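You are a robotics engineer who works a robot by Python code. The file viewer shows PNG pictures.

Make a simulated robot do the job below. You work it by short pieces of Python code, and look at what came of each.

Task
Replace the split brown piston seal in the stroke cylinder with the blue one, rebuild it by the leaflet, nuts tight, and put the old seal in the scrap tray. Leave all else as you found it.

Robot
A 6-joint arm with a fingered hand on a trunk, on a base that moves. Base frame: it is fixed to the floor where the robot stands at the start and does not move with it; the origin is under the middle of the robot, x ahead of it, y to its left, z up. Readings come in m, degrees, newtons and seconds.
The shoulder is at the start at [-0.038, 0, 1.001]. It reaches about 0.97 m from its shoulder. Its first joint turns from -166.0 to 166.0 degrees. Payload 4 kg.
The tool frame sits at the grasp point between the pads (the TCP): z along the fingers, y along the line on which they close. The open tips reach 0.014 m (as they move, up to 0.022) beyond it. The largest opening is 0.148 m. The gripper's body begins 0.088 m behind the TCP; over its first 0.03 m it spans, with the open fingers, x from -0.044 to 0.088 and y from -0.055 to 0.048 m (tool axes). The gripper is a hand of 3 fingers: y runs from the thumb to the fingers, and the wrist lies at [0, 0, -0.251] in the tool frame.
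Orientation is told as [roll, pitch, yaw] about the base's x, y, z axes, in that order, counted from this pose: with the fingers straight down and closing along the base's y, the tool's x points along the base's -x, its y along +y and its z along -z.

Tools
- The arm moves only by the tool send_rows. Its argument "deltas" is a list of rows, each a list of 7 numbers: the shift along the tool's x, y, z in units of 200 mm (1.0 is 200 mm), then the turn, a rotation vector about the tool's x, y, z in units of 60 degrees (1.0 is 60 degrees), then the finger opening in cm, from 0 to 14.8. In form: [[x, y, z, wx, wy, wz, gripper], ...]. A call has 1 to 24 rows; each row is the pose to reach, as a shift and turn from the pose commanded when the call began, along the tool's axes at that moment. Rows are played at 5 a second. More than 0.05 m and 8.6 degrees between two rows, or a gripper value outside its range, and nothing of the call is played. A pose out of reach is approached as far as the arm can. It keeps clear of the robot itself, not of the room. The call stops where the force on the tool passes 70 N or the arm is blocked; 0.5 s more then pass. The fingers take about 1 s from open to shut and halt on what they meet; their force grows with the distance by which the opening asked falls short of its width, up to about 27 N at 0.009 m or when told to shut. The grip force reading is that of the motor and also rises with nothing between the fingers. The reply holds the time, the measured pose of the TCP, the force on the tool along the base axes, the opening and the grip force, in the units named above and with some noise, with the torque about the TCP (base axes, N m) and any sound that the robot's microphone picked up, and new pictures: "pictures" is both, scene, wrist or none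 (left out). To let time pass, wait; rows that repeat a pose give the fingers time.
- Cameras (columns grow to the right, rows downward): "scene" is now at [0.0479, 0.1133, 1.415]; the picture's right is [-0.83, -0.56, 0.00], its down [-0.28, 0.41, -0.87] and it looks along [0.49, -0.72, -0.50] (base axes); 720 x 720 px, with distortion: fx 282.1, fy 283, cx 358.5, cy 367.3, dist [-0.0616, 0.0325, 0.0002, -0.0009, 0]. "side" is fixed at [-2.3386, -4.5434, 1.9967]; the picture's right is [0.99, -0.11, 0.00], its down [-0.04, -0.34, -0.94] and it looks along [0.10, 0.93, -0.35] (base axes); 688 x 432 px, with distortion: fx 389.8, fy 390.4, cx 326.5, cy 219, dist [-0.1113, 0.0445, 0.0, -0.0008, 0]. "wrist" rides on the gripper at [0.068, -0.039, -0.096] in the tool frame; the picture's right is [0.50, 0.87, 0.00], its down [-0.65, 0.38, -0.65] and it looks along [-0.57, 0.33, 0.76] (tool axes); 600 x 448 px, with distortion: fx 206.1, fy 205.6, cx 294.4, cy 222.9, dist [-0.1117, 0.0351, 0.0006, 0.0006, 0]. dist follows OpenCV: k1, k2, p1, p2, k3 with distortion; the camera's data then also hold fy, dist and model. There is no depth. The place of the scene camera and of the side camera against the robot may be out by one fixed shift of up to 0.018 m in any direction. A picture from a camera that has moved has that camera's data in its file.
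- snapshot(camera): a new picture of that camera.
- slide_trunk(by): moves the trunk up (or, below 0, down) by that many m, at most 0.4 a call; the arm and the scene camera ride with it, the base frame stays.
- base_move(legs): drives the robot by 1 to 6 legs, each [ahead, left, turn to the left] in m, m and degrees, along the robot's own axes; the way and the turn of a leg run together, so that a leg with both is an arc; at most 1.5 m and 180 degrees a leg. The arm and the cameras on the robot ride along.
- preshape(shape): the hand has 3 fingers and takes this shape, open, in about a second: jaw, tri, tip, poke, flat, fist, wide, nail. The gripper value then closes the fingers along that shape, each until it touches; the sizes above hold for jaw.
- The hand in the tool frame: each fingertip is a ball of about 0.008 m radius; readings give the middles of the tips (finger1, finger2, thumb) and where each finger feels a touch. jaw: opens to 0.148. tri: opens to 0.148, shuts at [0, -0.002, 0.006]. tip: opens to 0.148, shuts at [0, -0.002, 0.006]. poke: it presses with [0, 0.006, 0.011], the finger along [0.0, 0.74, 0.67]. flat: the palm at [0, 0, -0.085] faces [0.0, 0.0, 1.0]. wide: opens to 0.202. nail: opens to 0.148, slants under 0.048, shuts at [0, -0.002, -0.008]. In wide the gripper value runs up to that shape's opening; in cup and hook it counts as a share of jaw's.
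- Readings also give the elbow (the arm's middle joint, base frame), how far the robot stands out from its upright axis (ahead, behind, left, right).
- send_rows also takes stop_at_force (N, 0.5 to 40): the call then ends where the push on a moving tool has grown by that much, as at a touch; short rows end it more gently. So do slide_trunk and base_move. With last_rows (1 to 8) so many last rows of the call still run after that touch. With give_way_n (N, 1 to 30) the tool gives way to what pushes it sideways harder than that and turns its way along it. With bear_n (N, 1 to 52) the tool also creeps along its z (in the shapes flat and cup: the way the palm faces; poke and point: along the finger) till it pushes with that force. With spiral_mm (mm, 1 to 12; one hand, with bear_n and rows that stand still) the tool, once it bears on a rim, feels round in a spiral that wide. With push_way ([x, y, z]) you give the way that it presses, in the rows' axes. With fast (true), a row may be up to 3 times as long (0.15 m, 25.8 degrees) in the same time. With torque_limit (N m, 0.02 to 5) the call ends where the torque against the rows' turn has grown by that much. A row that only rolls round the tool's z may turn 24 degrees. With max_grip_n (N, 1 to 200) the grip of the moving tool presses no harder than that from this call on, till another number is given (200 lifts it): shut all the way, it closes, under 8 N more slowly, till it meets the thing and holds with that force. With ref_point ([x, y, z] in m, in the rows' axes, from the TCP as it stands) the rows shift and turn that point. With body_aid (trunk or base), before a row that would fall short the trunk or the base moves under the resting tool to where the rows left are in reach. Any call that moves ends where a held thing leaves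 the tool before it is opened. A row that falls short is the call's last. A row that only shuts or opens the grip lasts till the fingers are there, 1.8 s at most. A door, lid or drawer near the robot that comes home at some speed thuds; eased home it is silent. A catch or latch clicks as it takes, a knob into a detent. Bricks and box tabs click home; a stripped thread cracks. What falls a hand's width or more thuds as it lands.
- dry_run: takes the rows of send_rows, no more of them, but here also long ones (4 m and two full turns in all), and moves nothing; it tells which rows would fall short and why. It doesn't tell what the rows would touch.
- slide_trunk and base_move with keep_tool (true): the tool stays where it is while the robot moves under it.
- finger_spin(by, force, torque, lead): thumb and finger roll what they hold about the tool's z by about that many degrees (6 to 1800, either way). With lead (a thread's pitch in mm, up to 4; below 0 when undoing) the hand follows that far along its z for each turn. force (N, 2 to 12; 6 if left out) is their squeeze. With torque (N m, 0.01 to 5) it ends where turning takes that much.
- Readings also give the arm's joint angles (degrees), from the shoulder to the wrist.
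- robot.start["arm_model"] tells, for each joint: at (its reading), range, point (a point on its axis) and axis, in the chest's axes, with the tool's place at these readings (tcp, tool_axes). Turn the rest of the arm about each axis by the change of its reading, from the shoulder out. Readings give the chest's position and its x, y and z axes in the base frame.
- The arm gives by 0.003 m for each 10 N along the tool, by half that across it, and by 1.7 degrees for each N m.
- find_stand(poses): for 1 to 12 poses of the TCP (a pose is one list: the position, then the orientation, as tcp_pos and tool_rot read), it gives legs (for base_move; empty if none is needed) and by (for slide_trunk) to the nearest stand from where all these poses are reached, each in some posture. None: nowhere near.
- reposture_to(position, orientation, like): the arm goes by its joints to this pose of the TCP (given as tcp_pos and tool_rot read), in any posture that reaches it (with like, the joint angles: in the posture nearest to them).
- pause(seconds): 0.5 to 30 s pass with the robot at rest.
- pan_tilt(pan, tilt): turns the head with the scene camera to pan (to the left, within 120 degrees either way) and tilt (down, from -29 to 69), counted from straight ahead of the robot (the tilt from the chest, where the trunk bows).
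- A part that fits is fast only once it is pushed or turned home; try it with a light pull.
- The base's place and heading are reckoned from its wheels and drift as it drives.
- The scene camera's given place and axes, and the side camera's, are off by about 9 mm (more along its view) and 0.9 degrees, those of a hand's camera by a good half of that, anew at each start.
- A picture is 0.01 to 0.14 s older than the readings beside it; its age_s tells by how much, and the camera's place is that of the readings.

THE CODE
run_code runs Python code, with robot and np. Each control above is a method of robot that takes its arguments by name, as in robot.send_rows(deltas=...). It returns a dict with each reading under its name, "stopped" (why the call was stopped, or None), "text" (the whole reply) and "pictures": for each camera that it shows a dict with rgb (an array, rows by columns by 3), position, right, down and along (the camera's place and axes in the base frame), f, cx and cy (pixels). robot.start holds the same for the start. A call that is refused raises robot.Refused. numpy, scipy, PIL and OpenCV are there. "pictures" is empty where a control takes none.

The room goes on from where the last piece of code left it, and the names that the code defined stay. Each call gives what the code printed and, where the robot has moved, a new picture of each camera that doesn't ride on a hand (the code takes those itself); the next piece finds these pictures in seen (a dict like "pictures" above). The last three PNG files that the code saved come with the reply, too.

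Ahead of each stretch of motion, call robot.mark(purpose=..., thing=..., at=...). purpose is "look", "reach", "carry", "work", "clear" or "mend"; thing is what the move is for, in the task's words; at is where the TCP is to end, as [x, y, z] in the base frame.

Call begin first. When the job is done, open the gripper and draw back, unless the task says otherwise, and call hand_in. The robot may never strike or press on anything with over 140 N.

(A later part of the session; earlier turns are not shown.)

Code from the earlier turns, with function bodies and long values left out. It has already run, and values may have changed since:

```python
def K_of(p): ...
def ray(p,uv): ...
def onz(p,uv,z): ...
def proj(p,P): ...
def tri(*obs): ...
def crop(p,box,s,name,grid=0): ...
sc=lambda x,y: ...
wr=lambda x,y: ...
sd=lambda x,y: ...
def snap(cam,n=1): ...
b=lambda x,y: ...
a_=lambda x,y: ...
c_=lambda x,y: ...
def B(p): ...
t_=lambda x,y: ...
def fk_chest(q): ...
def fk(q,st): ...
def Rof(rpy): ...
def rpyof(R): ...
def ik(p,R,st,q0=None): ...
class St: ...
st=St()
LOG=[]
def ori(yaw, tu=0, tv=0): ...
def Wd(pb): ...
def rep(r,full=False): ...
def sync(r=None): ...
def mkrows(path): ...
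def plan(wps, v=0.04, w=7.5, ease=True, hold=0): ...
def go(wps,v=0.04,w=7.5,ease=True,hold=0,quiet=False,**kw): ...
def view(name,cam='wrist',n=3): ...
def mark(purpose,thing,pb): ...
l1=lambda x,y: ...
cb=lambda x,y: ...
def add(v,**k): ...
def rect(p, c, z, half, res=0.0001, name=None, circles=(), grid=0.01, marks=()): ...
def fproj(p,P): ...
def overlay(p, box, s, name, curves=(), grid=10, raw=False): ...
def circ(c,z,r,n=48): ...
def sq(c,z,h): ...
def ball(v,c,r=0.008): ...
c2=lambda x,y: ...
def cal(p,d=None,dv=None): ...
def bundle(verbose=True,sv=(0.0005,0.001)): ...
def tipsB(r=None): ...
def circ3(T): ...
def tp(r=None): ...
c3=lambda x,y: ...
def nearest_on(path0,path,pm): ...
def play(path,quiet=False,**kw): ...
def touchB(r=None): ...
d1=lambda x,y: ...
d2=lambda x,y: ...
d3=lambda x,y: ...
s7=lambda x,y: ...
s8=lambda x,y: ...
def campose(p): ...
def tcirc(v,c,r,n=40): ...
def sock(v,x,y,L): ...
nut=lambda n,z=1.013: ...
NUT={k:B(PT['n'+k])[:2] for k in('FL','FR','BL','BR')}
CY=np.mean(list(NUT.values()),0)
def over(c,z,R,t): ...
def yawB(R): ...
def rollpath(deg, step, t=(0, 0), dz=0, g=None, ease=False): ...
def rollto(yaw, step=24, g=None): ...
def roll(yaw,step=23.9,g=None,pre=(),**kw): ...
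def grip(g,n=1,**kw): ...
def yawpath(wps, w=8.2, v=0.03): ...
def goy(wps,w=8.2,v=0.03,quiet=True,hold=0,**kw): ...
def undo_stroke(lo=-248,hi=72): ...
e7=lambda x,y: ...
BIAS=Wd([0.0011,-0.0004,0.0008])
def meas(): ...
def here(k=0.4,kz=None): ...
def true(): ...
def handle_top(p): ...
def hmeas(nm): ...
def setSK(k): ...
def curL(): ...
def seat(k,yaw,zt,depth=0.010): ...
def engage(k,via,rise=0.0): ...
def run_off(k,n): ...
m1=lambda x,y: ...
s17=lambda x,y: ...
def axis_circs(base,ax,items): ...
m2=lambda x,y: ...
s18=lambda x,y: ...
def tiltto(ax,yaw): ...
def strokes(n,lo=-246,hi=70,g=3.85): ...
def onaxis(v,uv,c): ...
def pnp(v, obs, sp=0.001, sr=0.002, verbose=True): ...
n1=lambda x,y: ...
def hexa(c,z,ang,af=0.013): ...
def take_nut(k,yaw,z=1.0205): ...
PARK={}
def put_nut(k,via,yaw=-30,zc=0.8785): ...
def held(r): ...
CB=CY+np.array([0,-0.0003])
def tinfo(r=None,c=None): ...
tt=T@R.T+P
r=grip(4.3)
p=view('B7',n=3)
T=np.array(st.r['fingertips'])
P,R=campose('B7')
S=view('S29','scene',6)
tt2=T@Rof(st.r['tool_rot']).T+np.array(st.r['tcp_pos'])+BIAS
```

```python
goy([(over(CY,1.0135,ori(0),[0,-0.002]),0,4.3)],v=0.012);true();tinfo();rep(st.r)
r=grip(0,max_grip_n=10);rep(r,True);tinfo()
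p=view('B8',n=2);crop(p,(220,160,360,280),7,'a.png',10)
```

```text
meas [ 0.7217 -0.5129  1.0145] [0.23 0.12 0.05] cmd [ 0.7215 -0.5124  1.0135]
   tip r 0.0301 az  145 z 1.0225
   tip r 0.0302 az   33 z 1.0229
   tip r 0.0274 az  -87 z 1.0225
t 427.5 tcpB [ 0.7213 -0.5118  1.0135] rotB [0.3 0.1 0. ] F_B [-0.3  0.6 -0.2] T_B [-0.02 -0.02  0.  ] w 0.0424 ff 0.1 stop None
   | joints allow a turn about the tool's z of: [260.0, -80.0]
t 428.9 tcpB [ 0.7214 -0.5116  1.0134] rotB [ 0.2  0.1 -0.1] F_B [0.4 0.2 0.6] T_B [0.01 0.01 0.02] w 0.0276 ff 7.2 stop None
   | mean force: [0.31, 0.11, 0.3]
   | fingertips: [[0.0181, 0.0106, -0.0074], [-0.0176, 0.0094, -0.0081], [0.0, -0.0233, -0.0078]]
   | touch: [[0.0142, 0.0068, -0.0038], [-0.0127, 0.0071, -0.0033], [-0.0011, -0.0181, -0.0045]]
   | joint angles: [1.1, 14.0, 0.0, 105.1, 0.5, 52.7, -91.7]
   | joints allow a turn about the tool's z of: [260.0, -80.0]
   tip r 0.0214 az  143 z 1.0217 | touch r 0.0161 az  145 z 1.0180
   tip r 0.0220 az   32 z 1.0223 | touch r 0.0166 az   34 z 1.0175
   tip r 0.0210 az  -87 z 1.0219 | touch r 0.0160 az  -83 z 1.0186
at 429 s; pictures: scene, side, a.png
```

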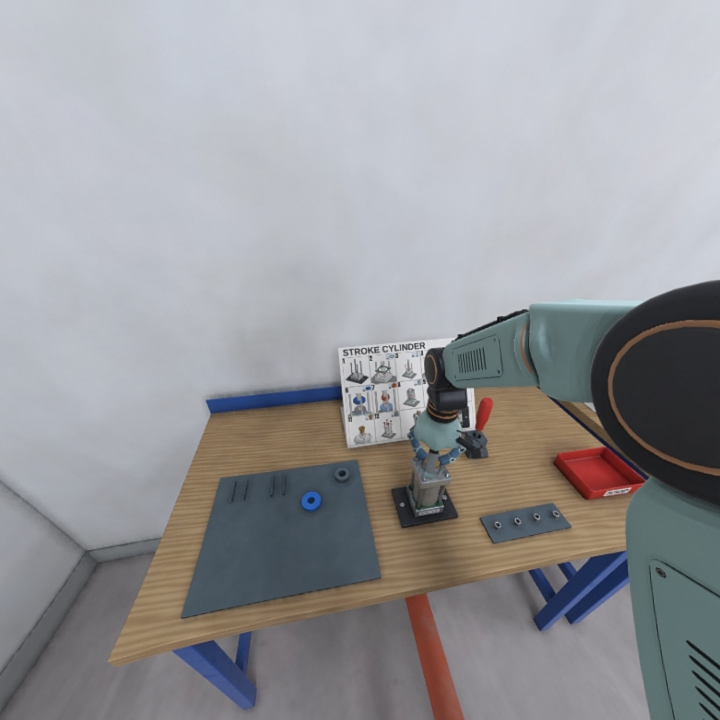

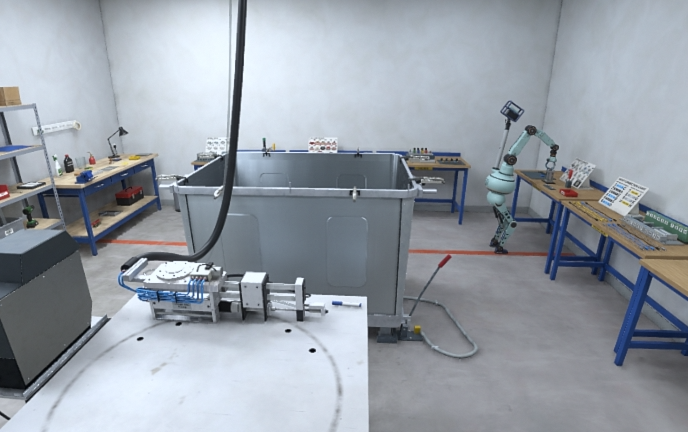

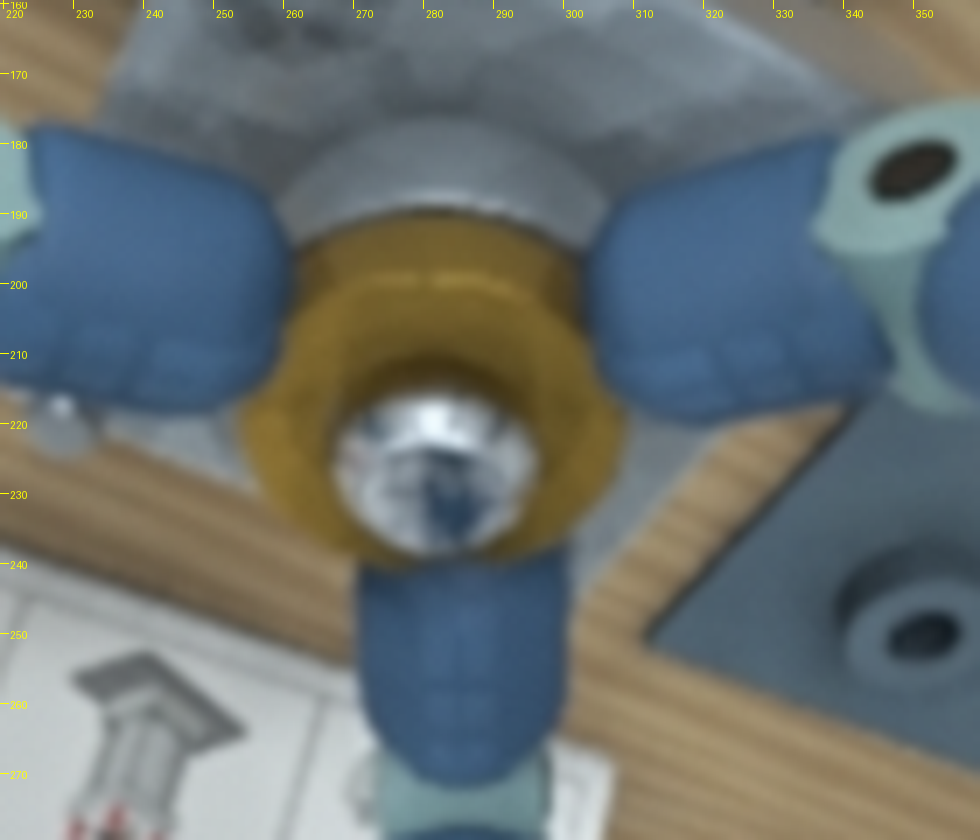

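```python
mark('carry','brass bush',[0.63,-0.33,0.89])
c=B(st.p);r=go([(c+[0,0,0.014],None,0)],v=0.003,ease=False);tinfo()
p=view('B9',n=2);crop(p,(220,160,360,280),6,'a.png',10)
S=view('S30','scene',5);crop(S,(405,425,465,495),12,'c.png',10)
```

```text
t 430.1 tcpB [ 0.7188 -0.5119  1.0276] rotB [ 0.3  0.1 -0.1] F_B [ 0.3  1.  -2.4] T_B [ 0.   -0.01  0.01] w 0.0265 ff 9.9 stop None
   | touch: [[0.0136, 0.0076, -0.0026], [-0.0138, 0.0061, -0.003], [0.0018, -0.0177, -0.0024]]
   | joints allow a turn about the tool's z of: [260.0, -80.0]
   tip r 0.0233 az  149 z 1.0364 | touch r 0.0180 az  148 z 1.0311
   tip r 0.0196 az   35 z 1.0365 | touch r 0.0146 az   33 z 1.0314
   tip r 0.0214 az  -94 z 1.0361 | touch r 0.0160 az -102 z 1.0307
at 430 s; pictures: scene, side, a.png, c.png
```

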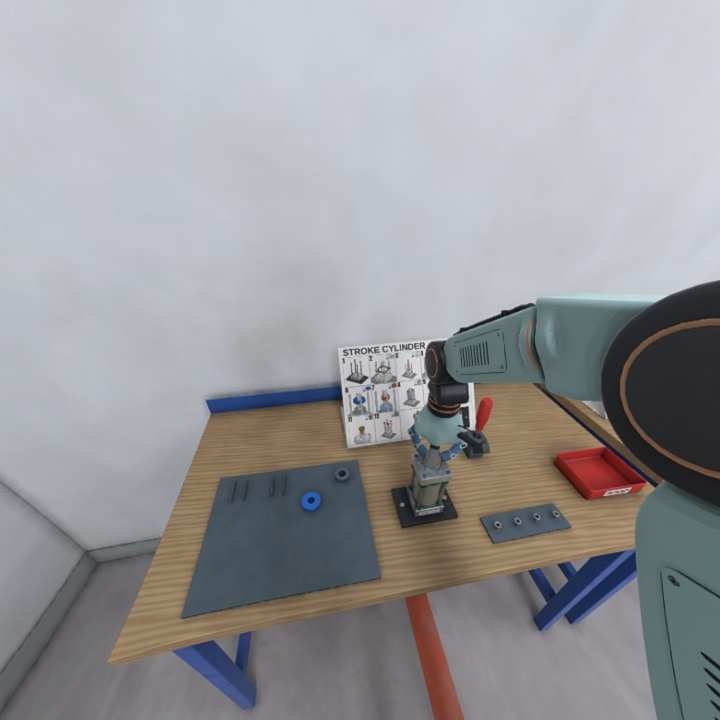

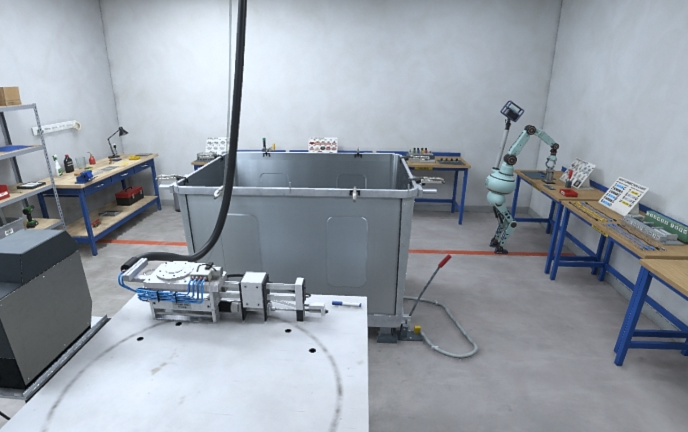

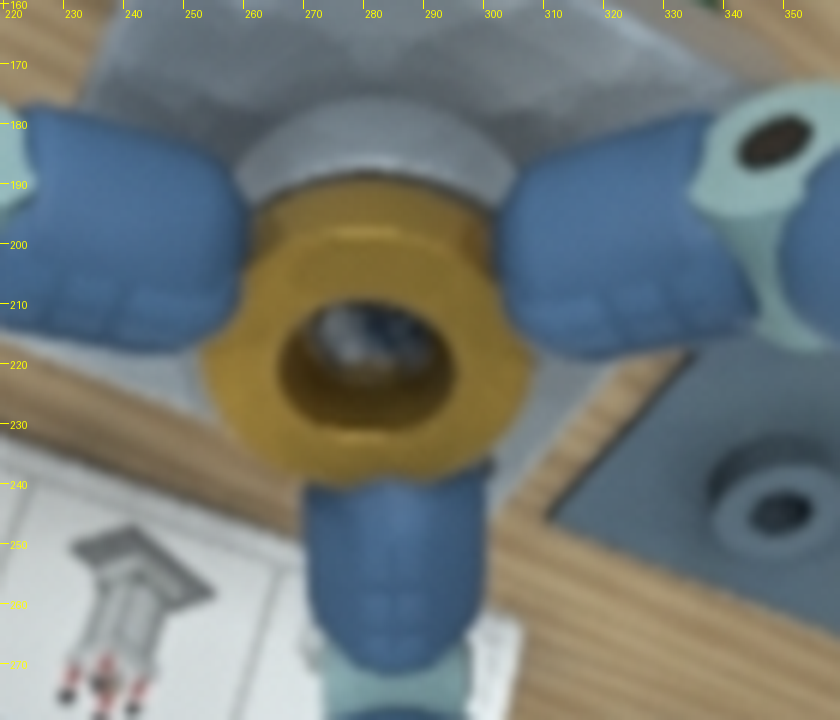

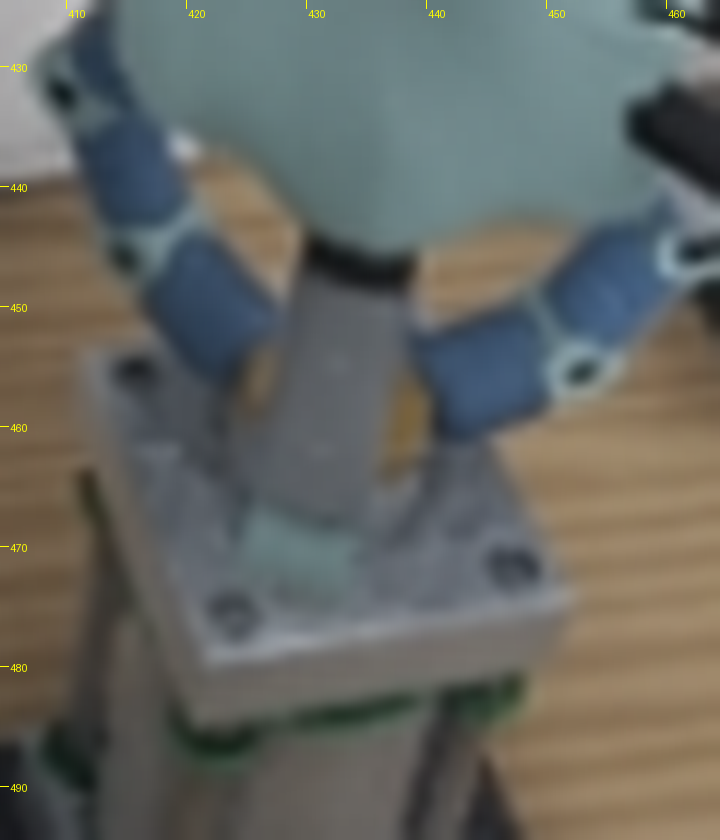

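```python
mark('mend','brass bush',[*CY,1.0165])
r=go([(c+[0,0,-0.001],None,0)],v=0.004,ease=False,stop_at_force=4)
grip(4.0);here(0.4,1);go([([c[0],c[1],1.0172],None,4.0)],quiet=True);true()
r=grip(0,max_grip_n=8);rep(r);tinfo()
mark('carry','brass bush',[0.63,-0.33,0.89])
c2_=B(st.p);r=go([(c2_+[0,0,0.014],None,0)],v=0.004,ease=False,hold=1);tinfo()
p=view('B10',n=2);crop(p,(220,160,360,280),6,'a.png',10)
S=view('S31','scene',5);crop(S,(405,425,465,495),12,'c.png',10)
```

```text
t 431.6 tcpB [ 0.7206 -0.5117  1.0148] rotB [ 0.2  0.1 -0.1] F_B [-0.6  0.4 -2.9] T_B [-0.01 -0.   -0.01] w 0.0268 ff 10.0 stop stopped in row 4: the force on the tool changed by as much as was asked; the commanded pose now lies on the row's line, as far along as the tool got
   | touch: [[0.0144, 0.0074, -0.0028], [-0.0142, 0.0073, -0.0026], [0.0013, -0.018, -0.0028]]
   | joints allow a turn about the tool's z of: [260.0, -80.0]
   | stopped in row 4: the force on the tool changed by as much as was asked; the commanded pose now lies on the row's line, as far along as the tool got
   meas [ 0.7199 -0.5121  1.0174] [ 0.22  0.04 -0.02] cmd [ 0.7215 -0.5124  1.0172]
t 434.7 tcpB [ 0.7194 -0.5119  1.0169] rotB [ 0.3  0.  -0.1] F_B [ 0.4  0.1 -0.5] T_B [ 0.03  0.01 -0.04] w 0.0263 ff 5.4 stop None
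   | mean force: [-0.18, -0.08, 0.16]
   | touch: [[0.0126, 0.0044, -0.0041], [-0.0153, 0.0037, -0.0024], [-0.0013, -0.0166, -0.0072]]
   | joints allow a turn about the tool's z of: [260.0, -80.0]
   tip r 0.0214 az  149 z 1.0264 | touch r 0.0151 az  155 z 1.0218
   tip r 0.0192 az   36 z 1.0259 | touch r 0.0154 az   22 z 1.0201
   tip r 0.0198 az  -92 z 1.0255 | touch r 0.0147 az  -89 z 1.0248
t 435.9 tcpB [ 0.7195 -0.5126  1.03  ] rotB [ 0.3  0.1 -0.1] F_B [ 1.3  0.  -1.2] T_B [ 0.02 -0.02  0.01] w 0.0263 ff 5.2 stop None
   | touch: [[0.0129, 0.0044, -0.0045], [-0.0156, 0.0049, -0.0026], [-0.0015, -0.0164, -0.0078]]
   | joints allow a turn about the tool's z of: [260.0, -80.0]
   tip r 0.0210 az  150 z 1.0396 | touch r 0.0150 az  157 z 1.0353
   tip r 0.0188 az   34 z 1.0390 | touch r 0.0159 az   23 z 1.0334
   tip r 0.0214 az  -93 z 1.0403 | touch r 0.0152 az  -88 z 1.0385
at 436 s; pictures: scene, side, a.png, c.png
```

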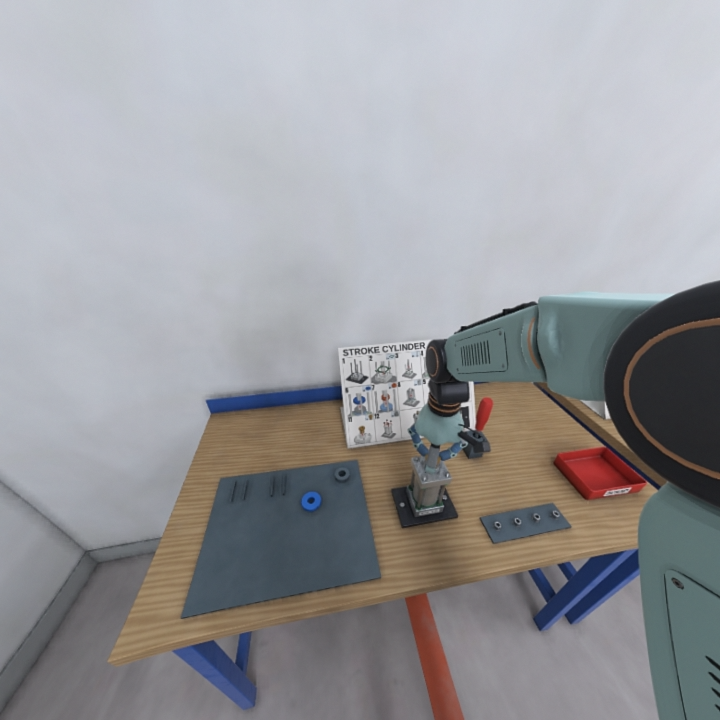

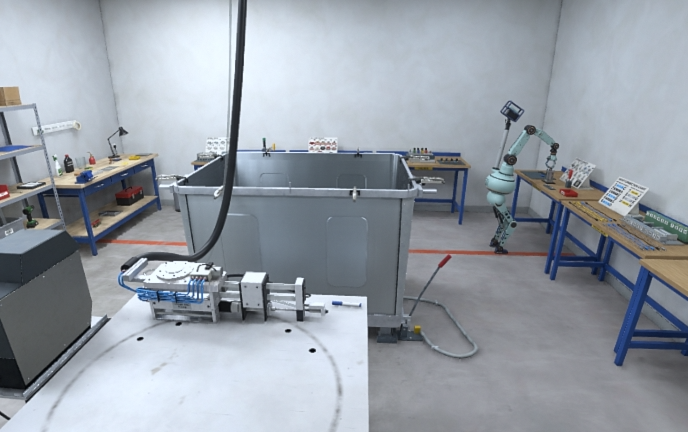

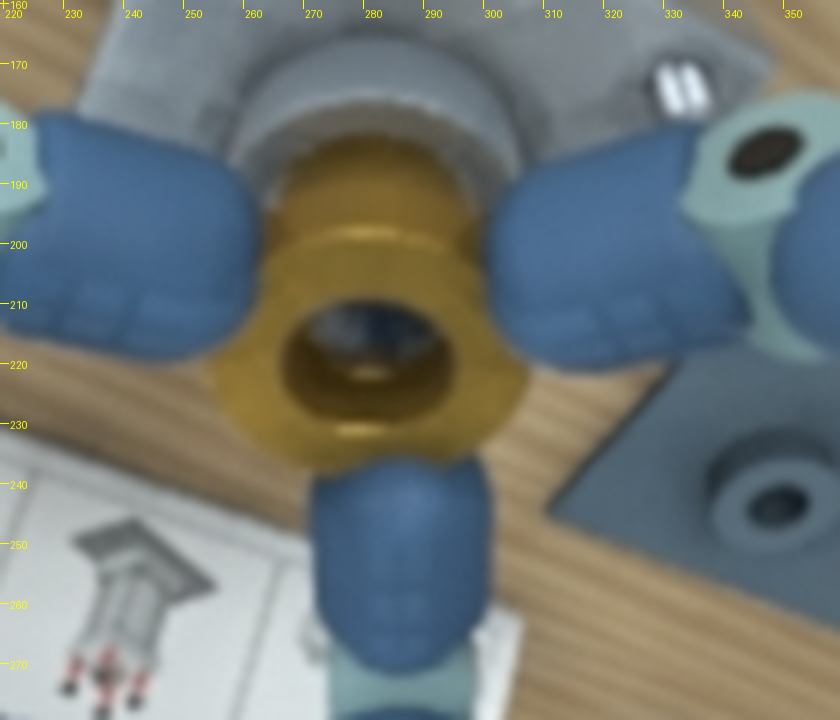

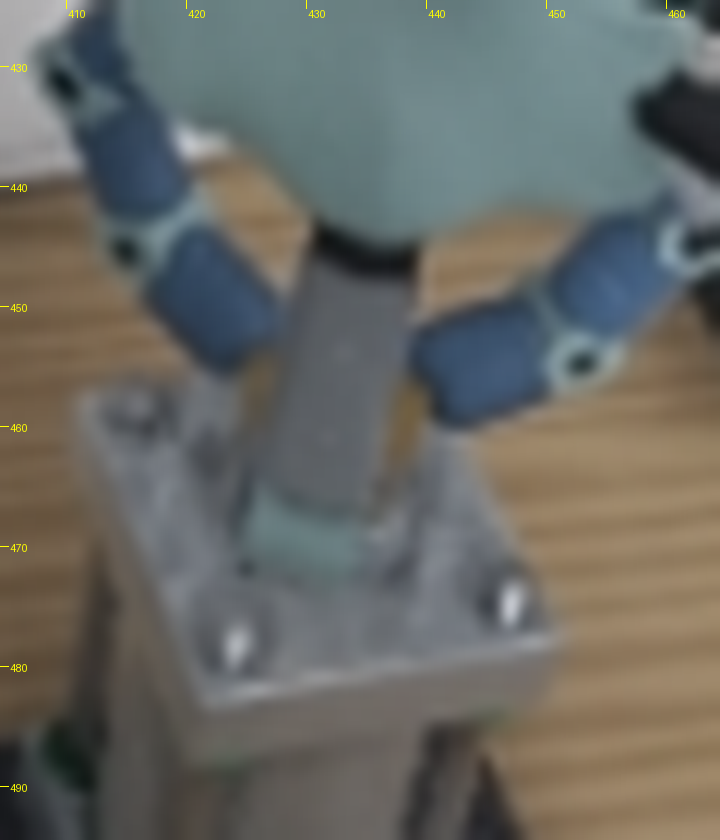

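```python
c=B(st.p)
goy([(c+[0,0,0.042],0),([0.68,-0.43,1.06],-10),([0.635,-0.335,0.97],-20),([0.63,-0.33,0.925],-20)],v=0.03);rep(st.r);tp()
p=view('B11',n=2);crop(p,(220,140,360,280),6,'a.png',10)
S=view('S32','scene',5);crop(S,(320,490,400,580),10,'b.png',10);crop(S,(395,440,465,530),11,'c.png',10)
```

```text
t 438.8 tcpB [ 0.6272 -0.3297  0.9232] rotB [  0.2   0.1 -20.1] F_B [-0.3 -0.3 -0.4] T_B [-0.02  0.01  0.03] w 0.0257 ff 8.0 stop None
   | touch: [[0.0132, 0.0053, -0.0023], [-0.0151, 0.0055, -0.0029], [-0.0008, -0.0164, -0.0073]]
   | joints allow a turn about the tool's z of: [210.0, -130.0]
   tips z [0.9314 0.9312 0.9327] centre B [ 0.6268 -0.3312] centre tool [-0.0002 -0.0015] r 0.0211
at 439 s; pictures: scene, side, a.png, b.png, c.png
```

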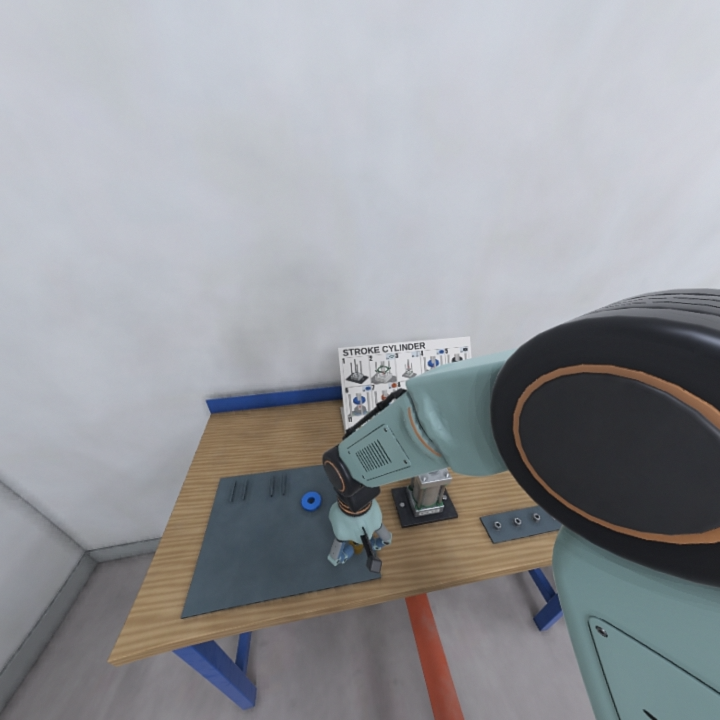

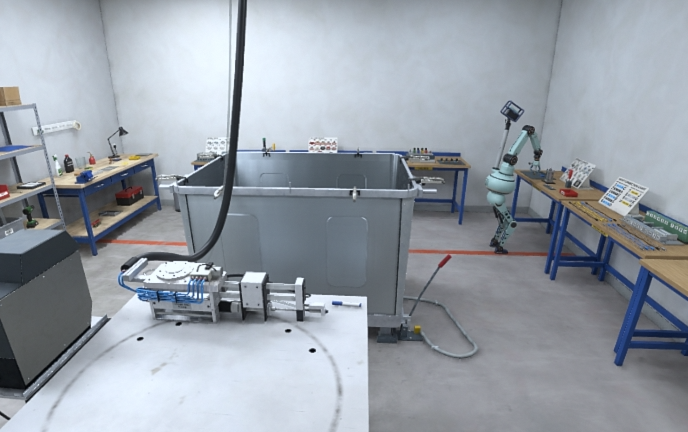

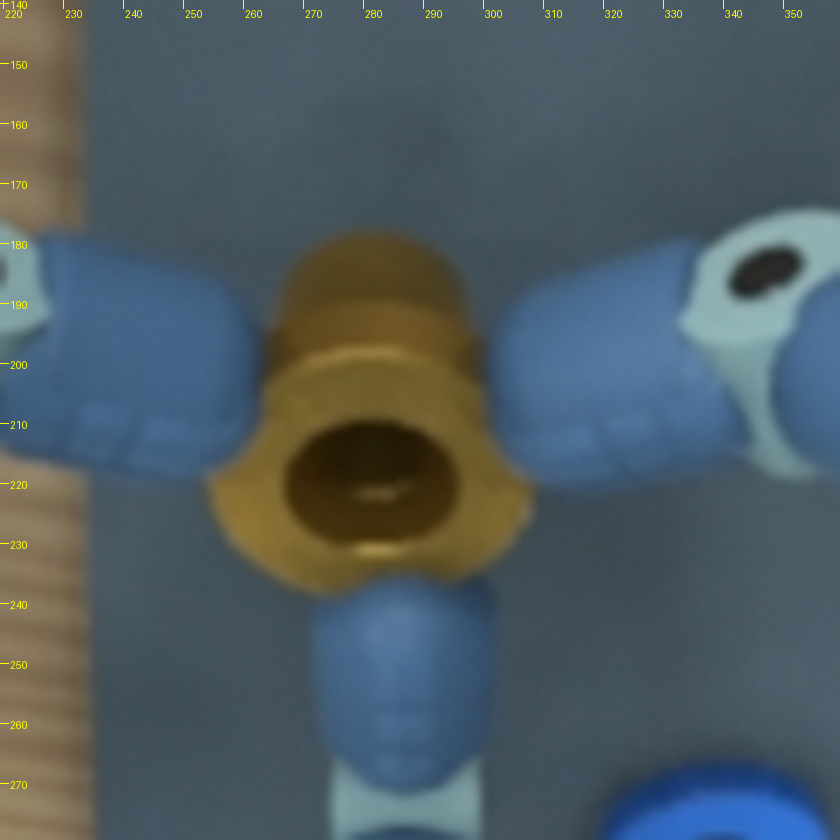

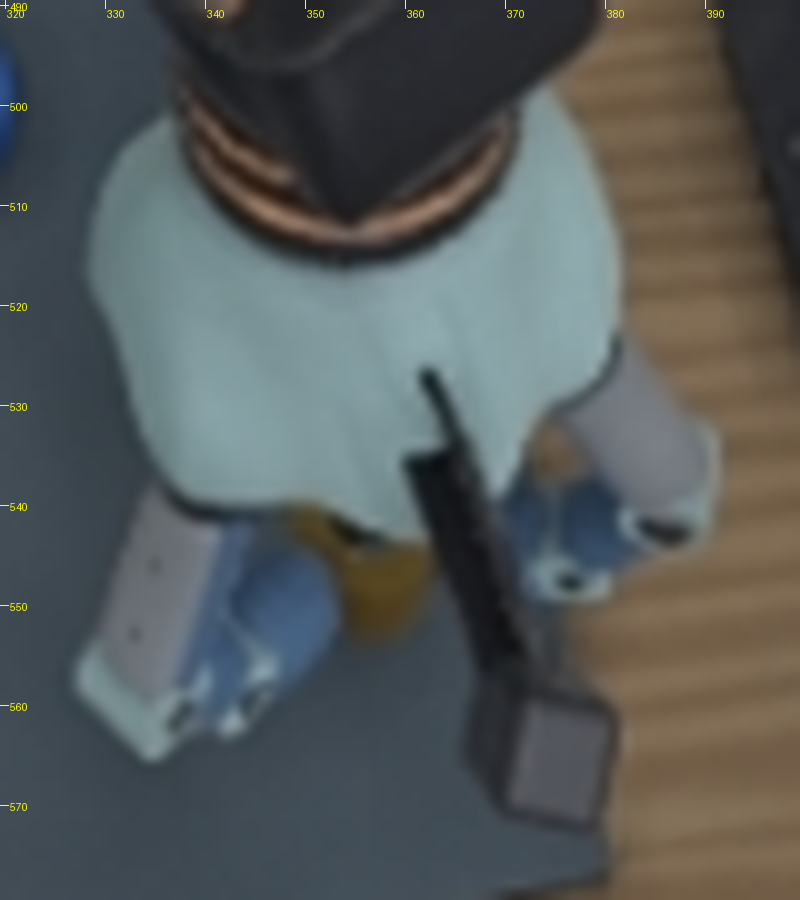

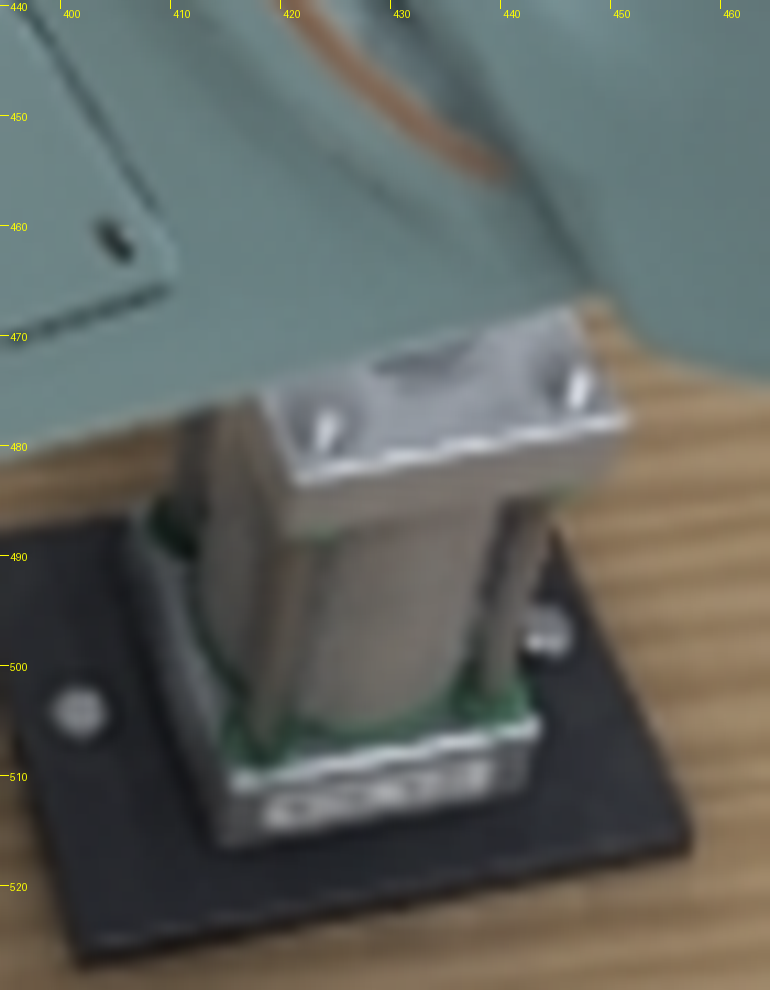

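```python
def lower(dz_to,f=2,v=0.003):
    here();c=B(st.p);r=go([([c[0],c[1],dz_to],None,st.g)],v=v,ease=False,stop_at_force=f,quiet=True);rep(r);return r
go([([0.63,-0.33,0.897],None)],v=0.015,quiet=True)
r=lower(0.874);P,R=meas();PARK['bush']=(B(P),st.yaw);print(PARK['bush'])
mark('clear','brass bush',[0.63,-0.33,0.94]);grip(4.4)
p=view('B12',n=2);crop(p,(220,140,360,280),6,'a.png',10)
mark('reach','cap',[*CY,1.012])
c=B(st.p);goy([(c+[0,0,0.04],-20),([0.66,-0.41,1.035],-10),(over(CY,1.045,ori(0),[0,-0.002]),0,4.7)],v=0.04)
p=view('K1',n=3);crop(p,(200,120,380,280),6,'b.png',10)
```

```text
t 441.2 tcpB [ 0.6278 -0.3304  0.8872] rotB [  0.2   0.1 -20.1] F_B [ 0.2  0.  -1.5] T_B [ 0.03 -0.01  0.02] w 0.0254 ff 8.2 stop stopped in row 4: the force on the tool changed by as much as was asked; the commanded pose now lies on the row's line, as far along as the tool got
   | touch: [[0.012, 0.0076, -0.0083], [-0.0135, 0.0057, -0.0034], [-0.0009, -0.0158, -0.0075]]
   | joints allow a turn about the tool's z of: [210.0, -130.0]
   | stopped in row 4: the force on the tool changed by as much as was asked; the commanded pose now lies on the row's line, as far along as the tool got
(array([ 0.6285, -0.331 ,  0.8882]), -20)
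at 445 s; pictures: scene, side, a.png, b.png
```

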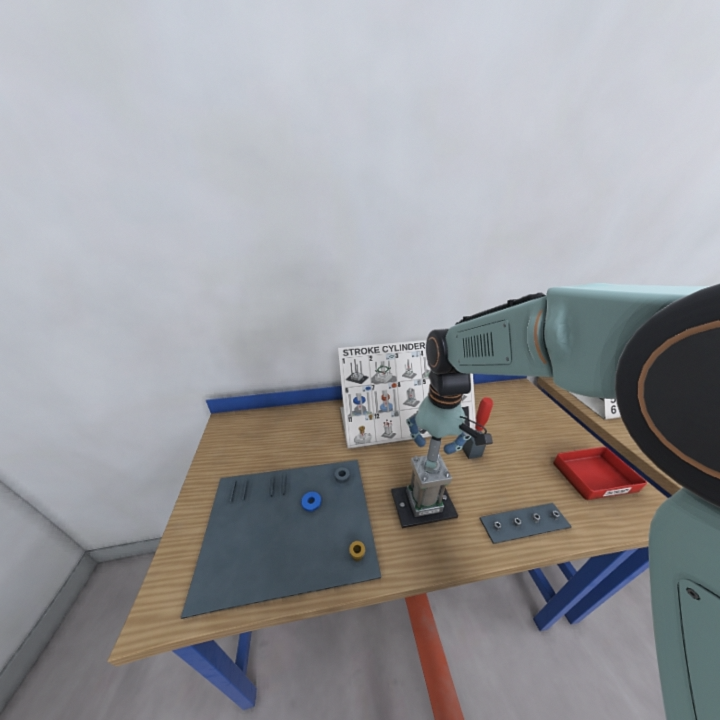

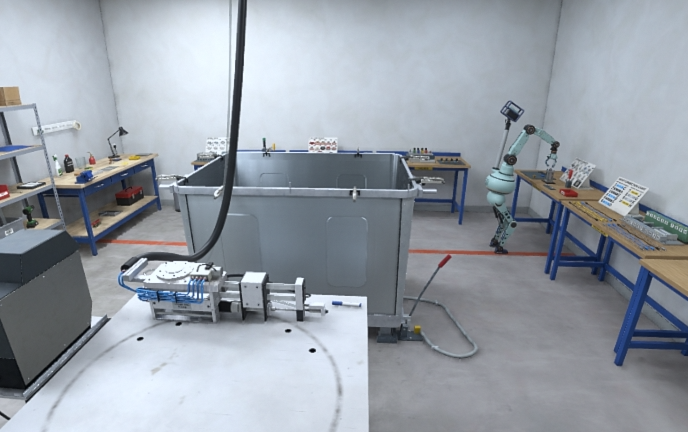

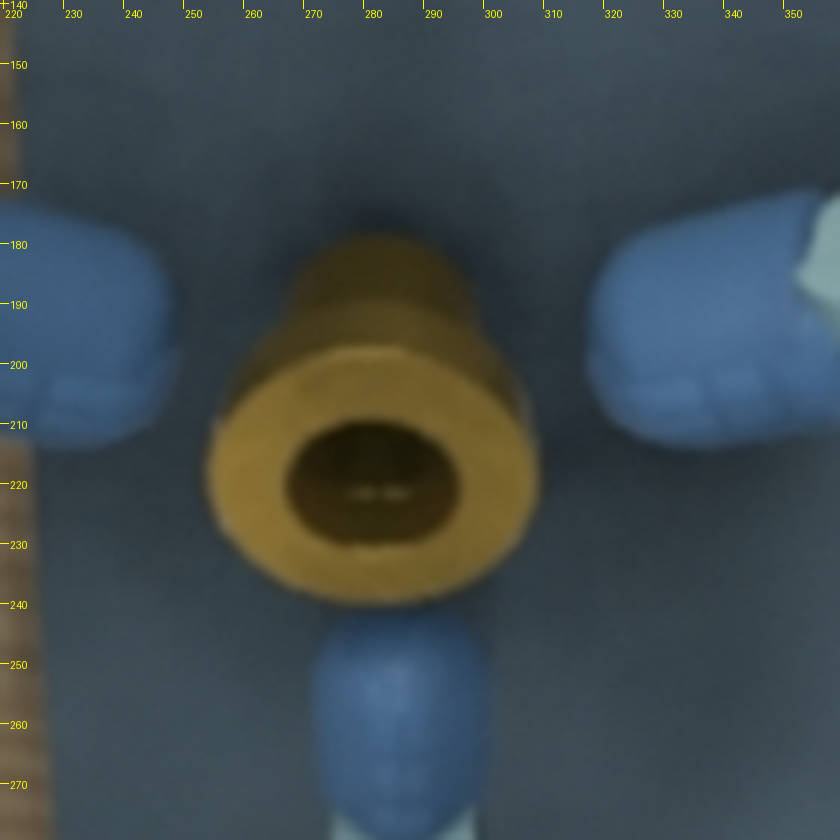

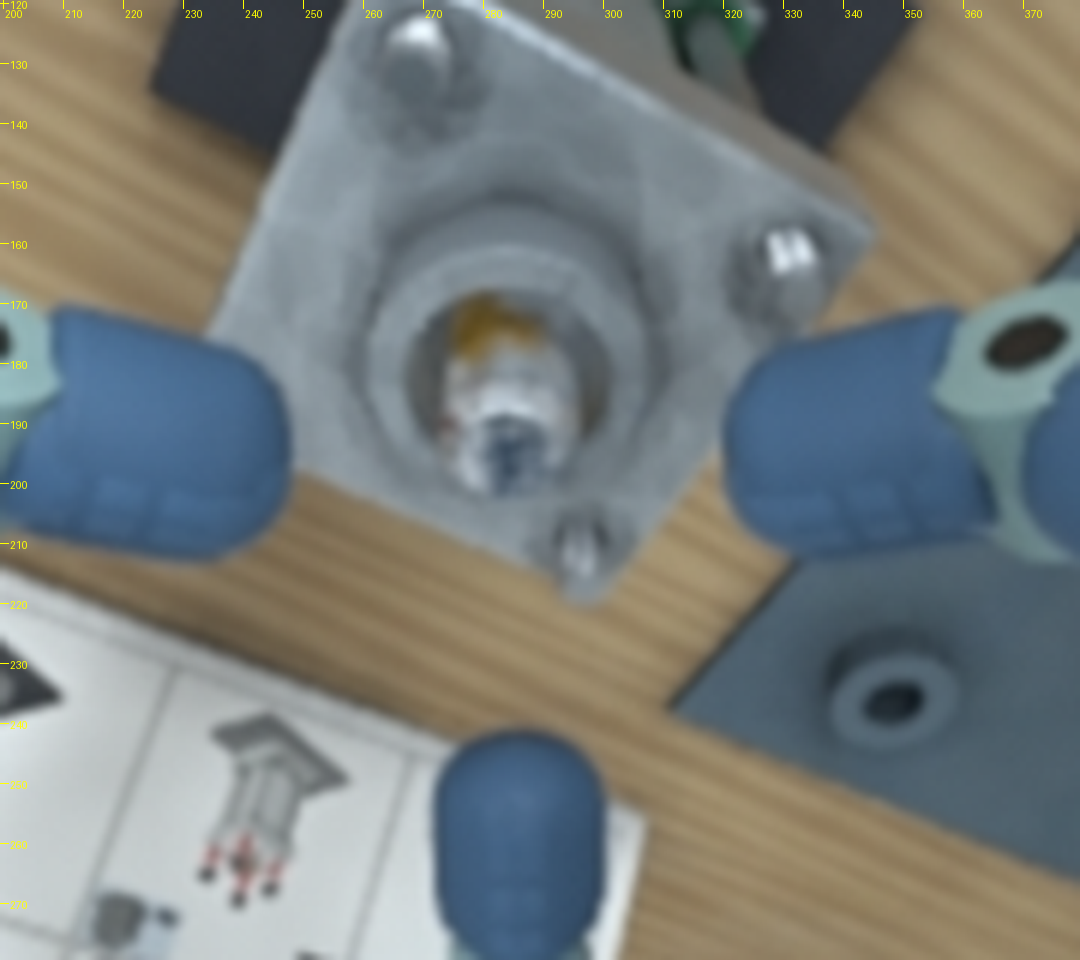

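```python
here();goy([([*CY,1.04],0,9.8)],v=0.02,hold=2);tinfo()
goy([([*CY,1.0008],0,9.6)],v=0.012);true()
r=grip(0,max_grip_n=16);rep(r,True);tinfo();P,R=meas();CAPG=(B(P),0)
p=view('K2',n=3);crop(p,(170,110,400,300),5,'a.png',10)
mark('carry','cap',[0.64,-0.225,0.885])
c=B(st.p);r=go([(c+[0,0,0.03],None,0)],v=0.005,ease=False,stop_at_force=9);tinfo()
if held(r): r=go([(c+[0,0,0.065],None,0)],v=0.012)
p=view('K3',n=3);crop(p,(170,90,400,300),5,'b.png',10)
S=view('S33','scene',5);crop(S,(395,425,470,530),10,'c.png',10)
```

```text
tip r 0.0554 az  150 z 1.0333
   tip r 0.0572 az   30 z 1.0339
   tip r 0.0567 az  -89 z 1.0338
   meas [ 0.7211 -0.514   1.0014] [ 0.08  0.02 -0.03] cmd [ 0.7215 -0.5144  1.0008]
t 448.9 tcpB [ 0.7209 -0.5125  1.0037] rotB [ 0.2 -0.2  0. ] F_B [-0.5 -0.5  7.4] T_B [ 0.08 -0.03  0.05] w 0.0638 ff 3.2 stop None
   | mean force: [-0.18, -0.15, 2.75]
   | fingertips: [[0.0405, 0.0224, 0.0031], [-0.0392, 0.0209, 0.0011], [0.0, -0.0353, -0.0048]]
   | touch: [-, -, [0.0004, -0.0362, 0.0045]]
   | joint angles: [1.2, 14.8, 0.0, 105.6, 0.4, 51.1, -91.8]
   | joints allow a turn about the tool's z of: [260.0, -80.0]
   tip r 0.0466 az  149 z 1.0013
   tip r 0.0455 az   29 z 1.0036
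   tip r 0.0338 az  -89 z 1.0092 | touch r 0.0348 az  -90 z 0.9999
t 450.7 tcpB [ 0.7202 -0.5136  1.03  ] rotB [ 0.1 -0.1  0. ] F_B [ 1.4  1.9 -3.1] T_B [ 0.02 -0.04  0.02] w 0.0306 ff 15.8 stop None
   | touch: [[0.0136, 0.0085, -0.0085], [-0.0138, 0.0072, -0.0056], [-0.0001, -0.018, -0.0088]]
   | joints allow a turn about the tool's z of: [260.0, -80.0]
   tip r 0.0215 az  153 z 1.0411 | touch r 0.0165 az  148 z 1.0393
   tip r 0.0211 az   33 z 1.0408 | touch r 0.0154 az   29 z 1.0364
   tip r 0.0227 az  -90 z 1.0398 | touch r 0.0177 az  -91 z 1.0396
t 451.8 tcpB [ 0.7199 -0.5128  1.0666] rotB [ 0.   0.  -0.2] F_B [ 0.3  1.1 -3.1] T_B [-0.04  0.02 -0.02] w 0.0304 ff 15.9 stop None
   | touch: [[0.0144, 0.0074, -0.009], [-0.0136, 0.008, -0.0056], [-0.0004, -0.0168, -0.0072]]
   | joints allow a turn about the tool's z of: [260.0, -80.0]
at 452 s; pictures: scene, side, a.png, b.png, c.png
```

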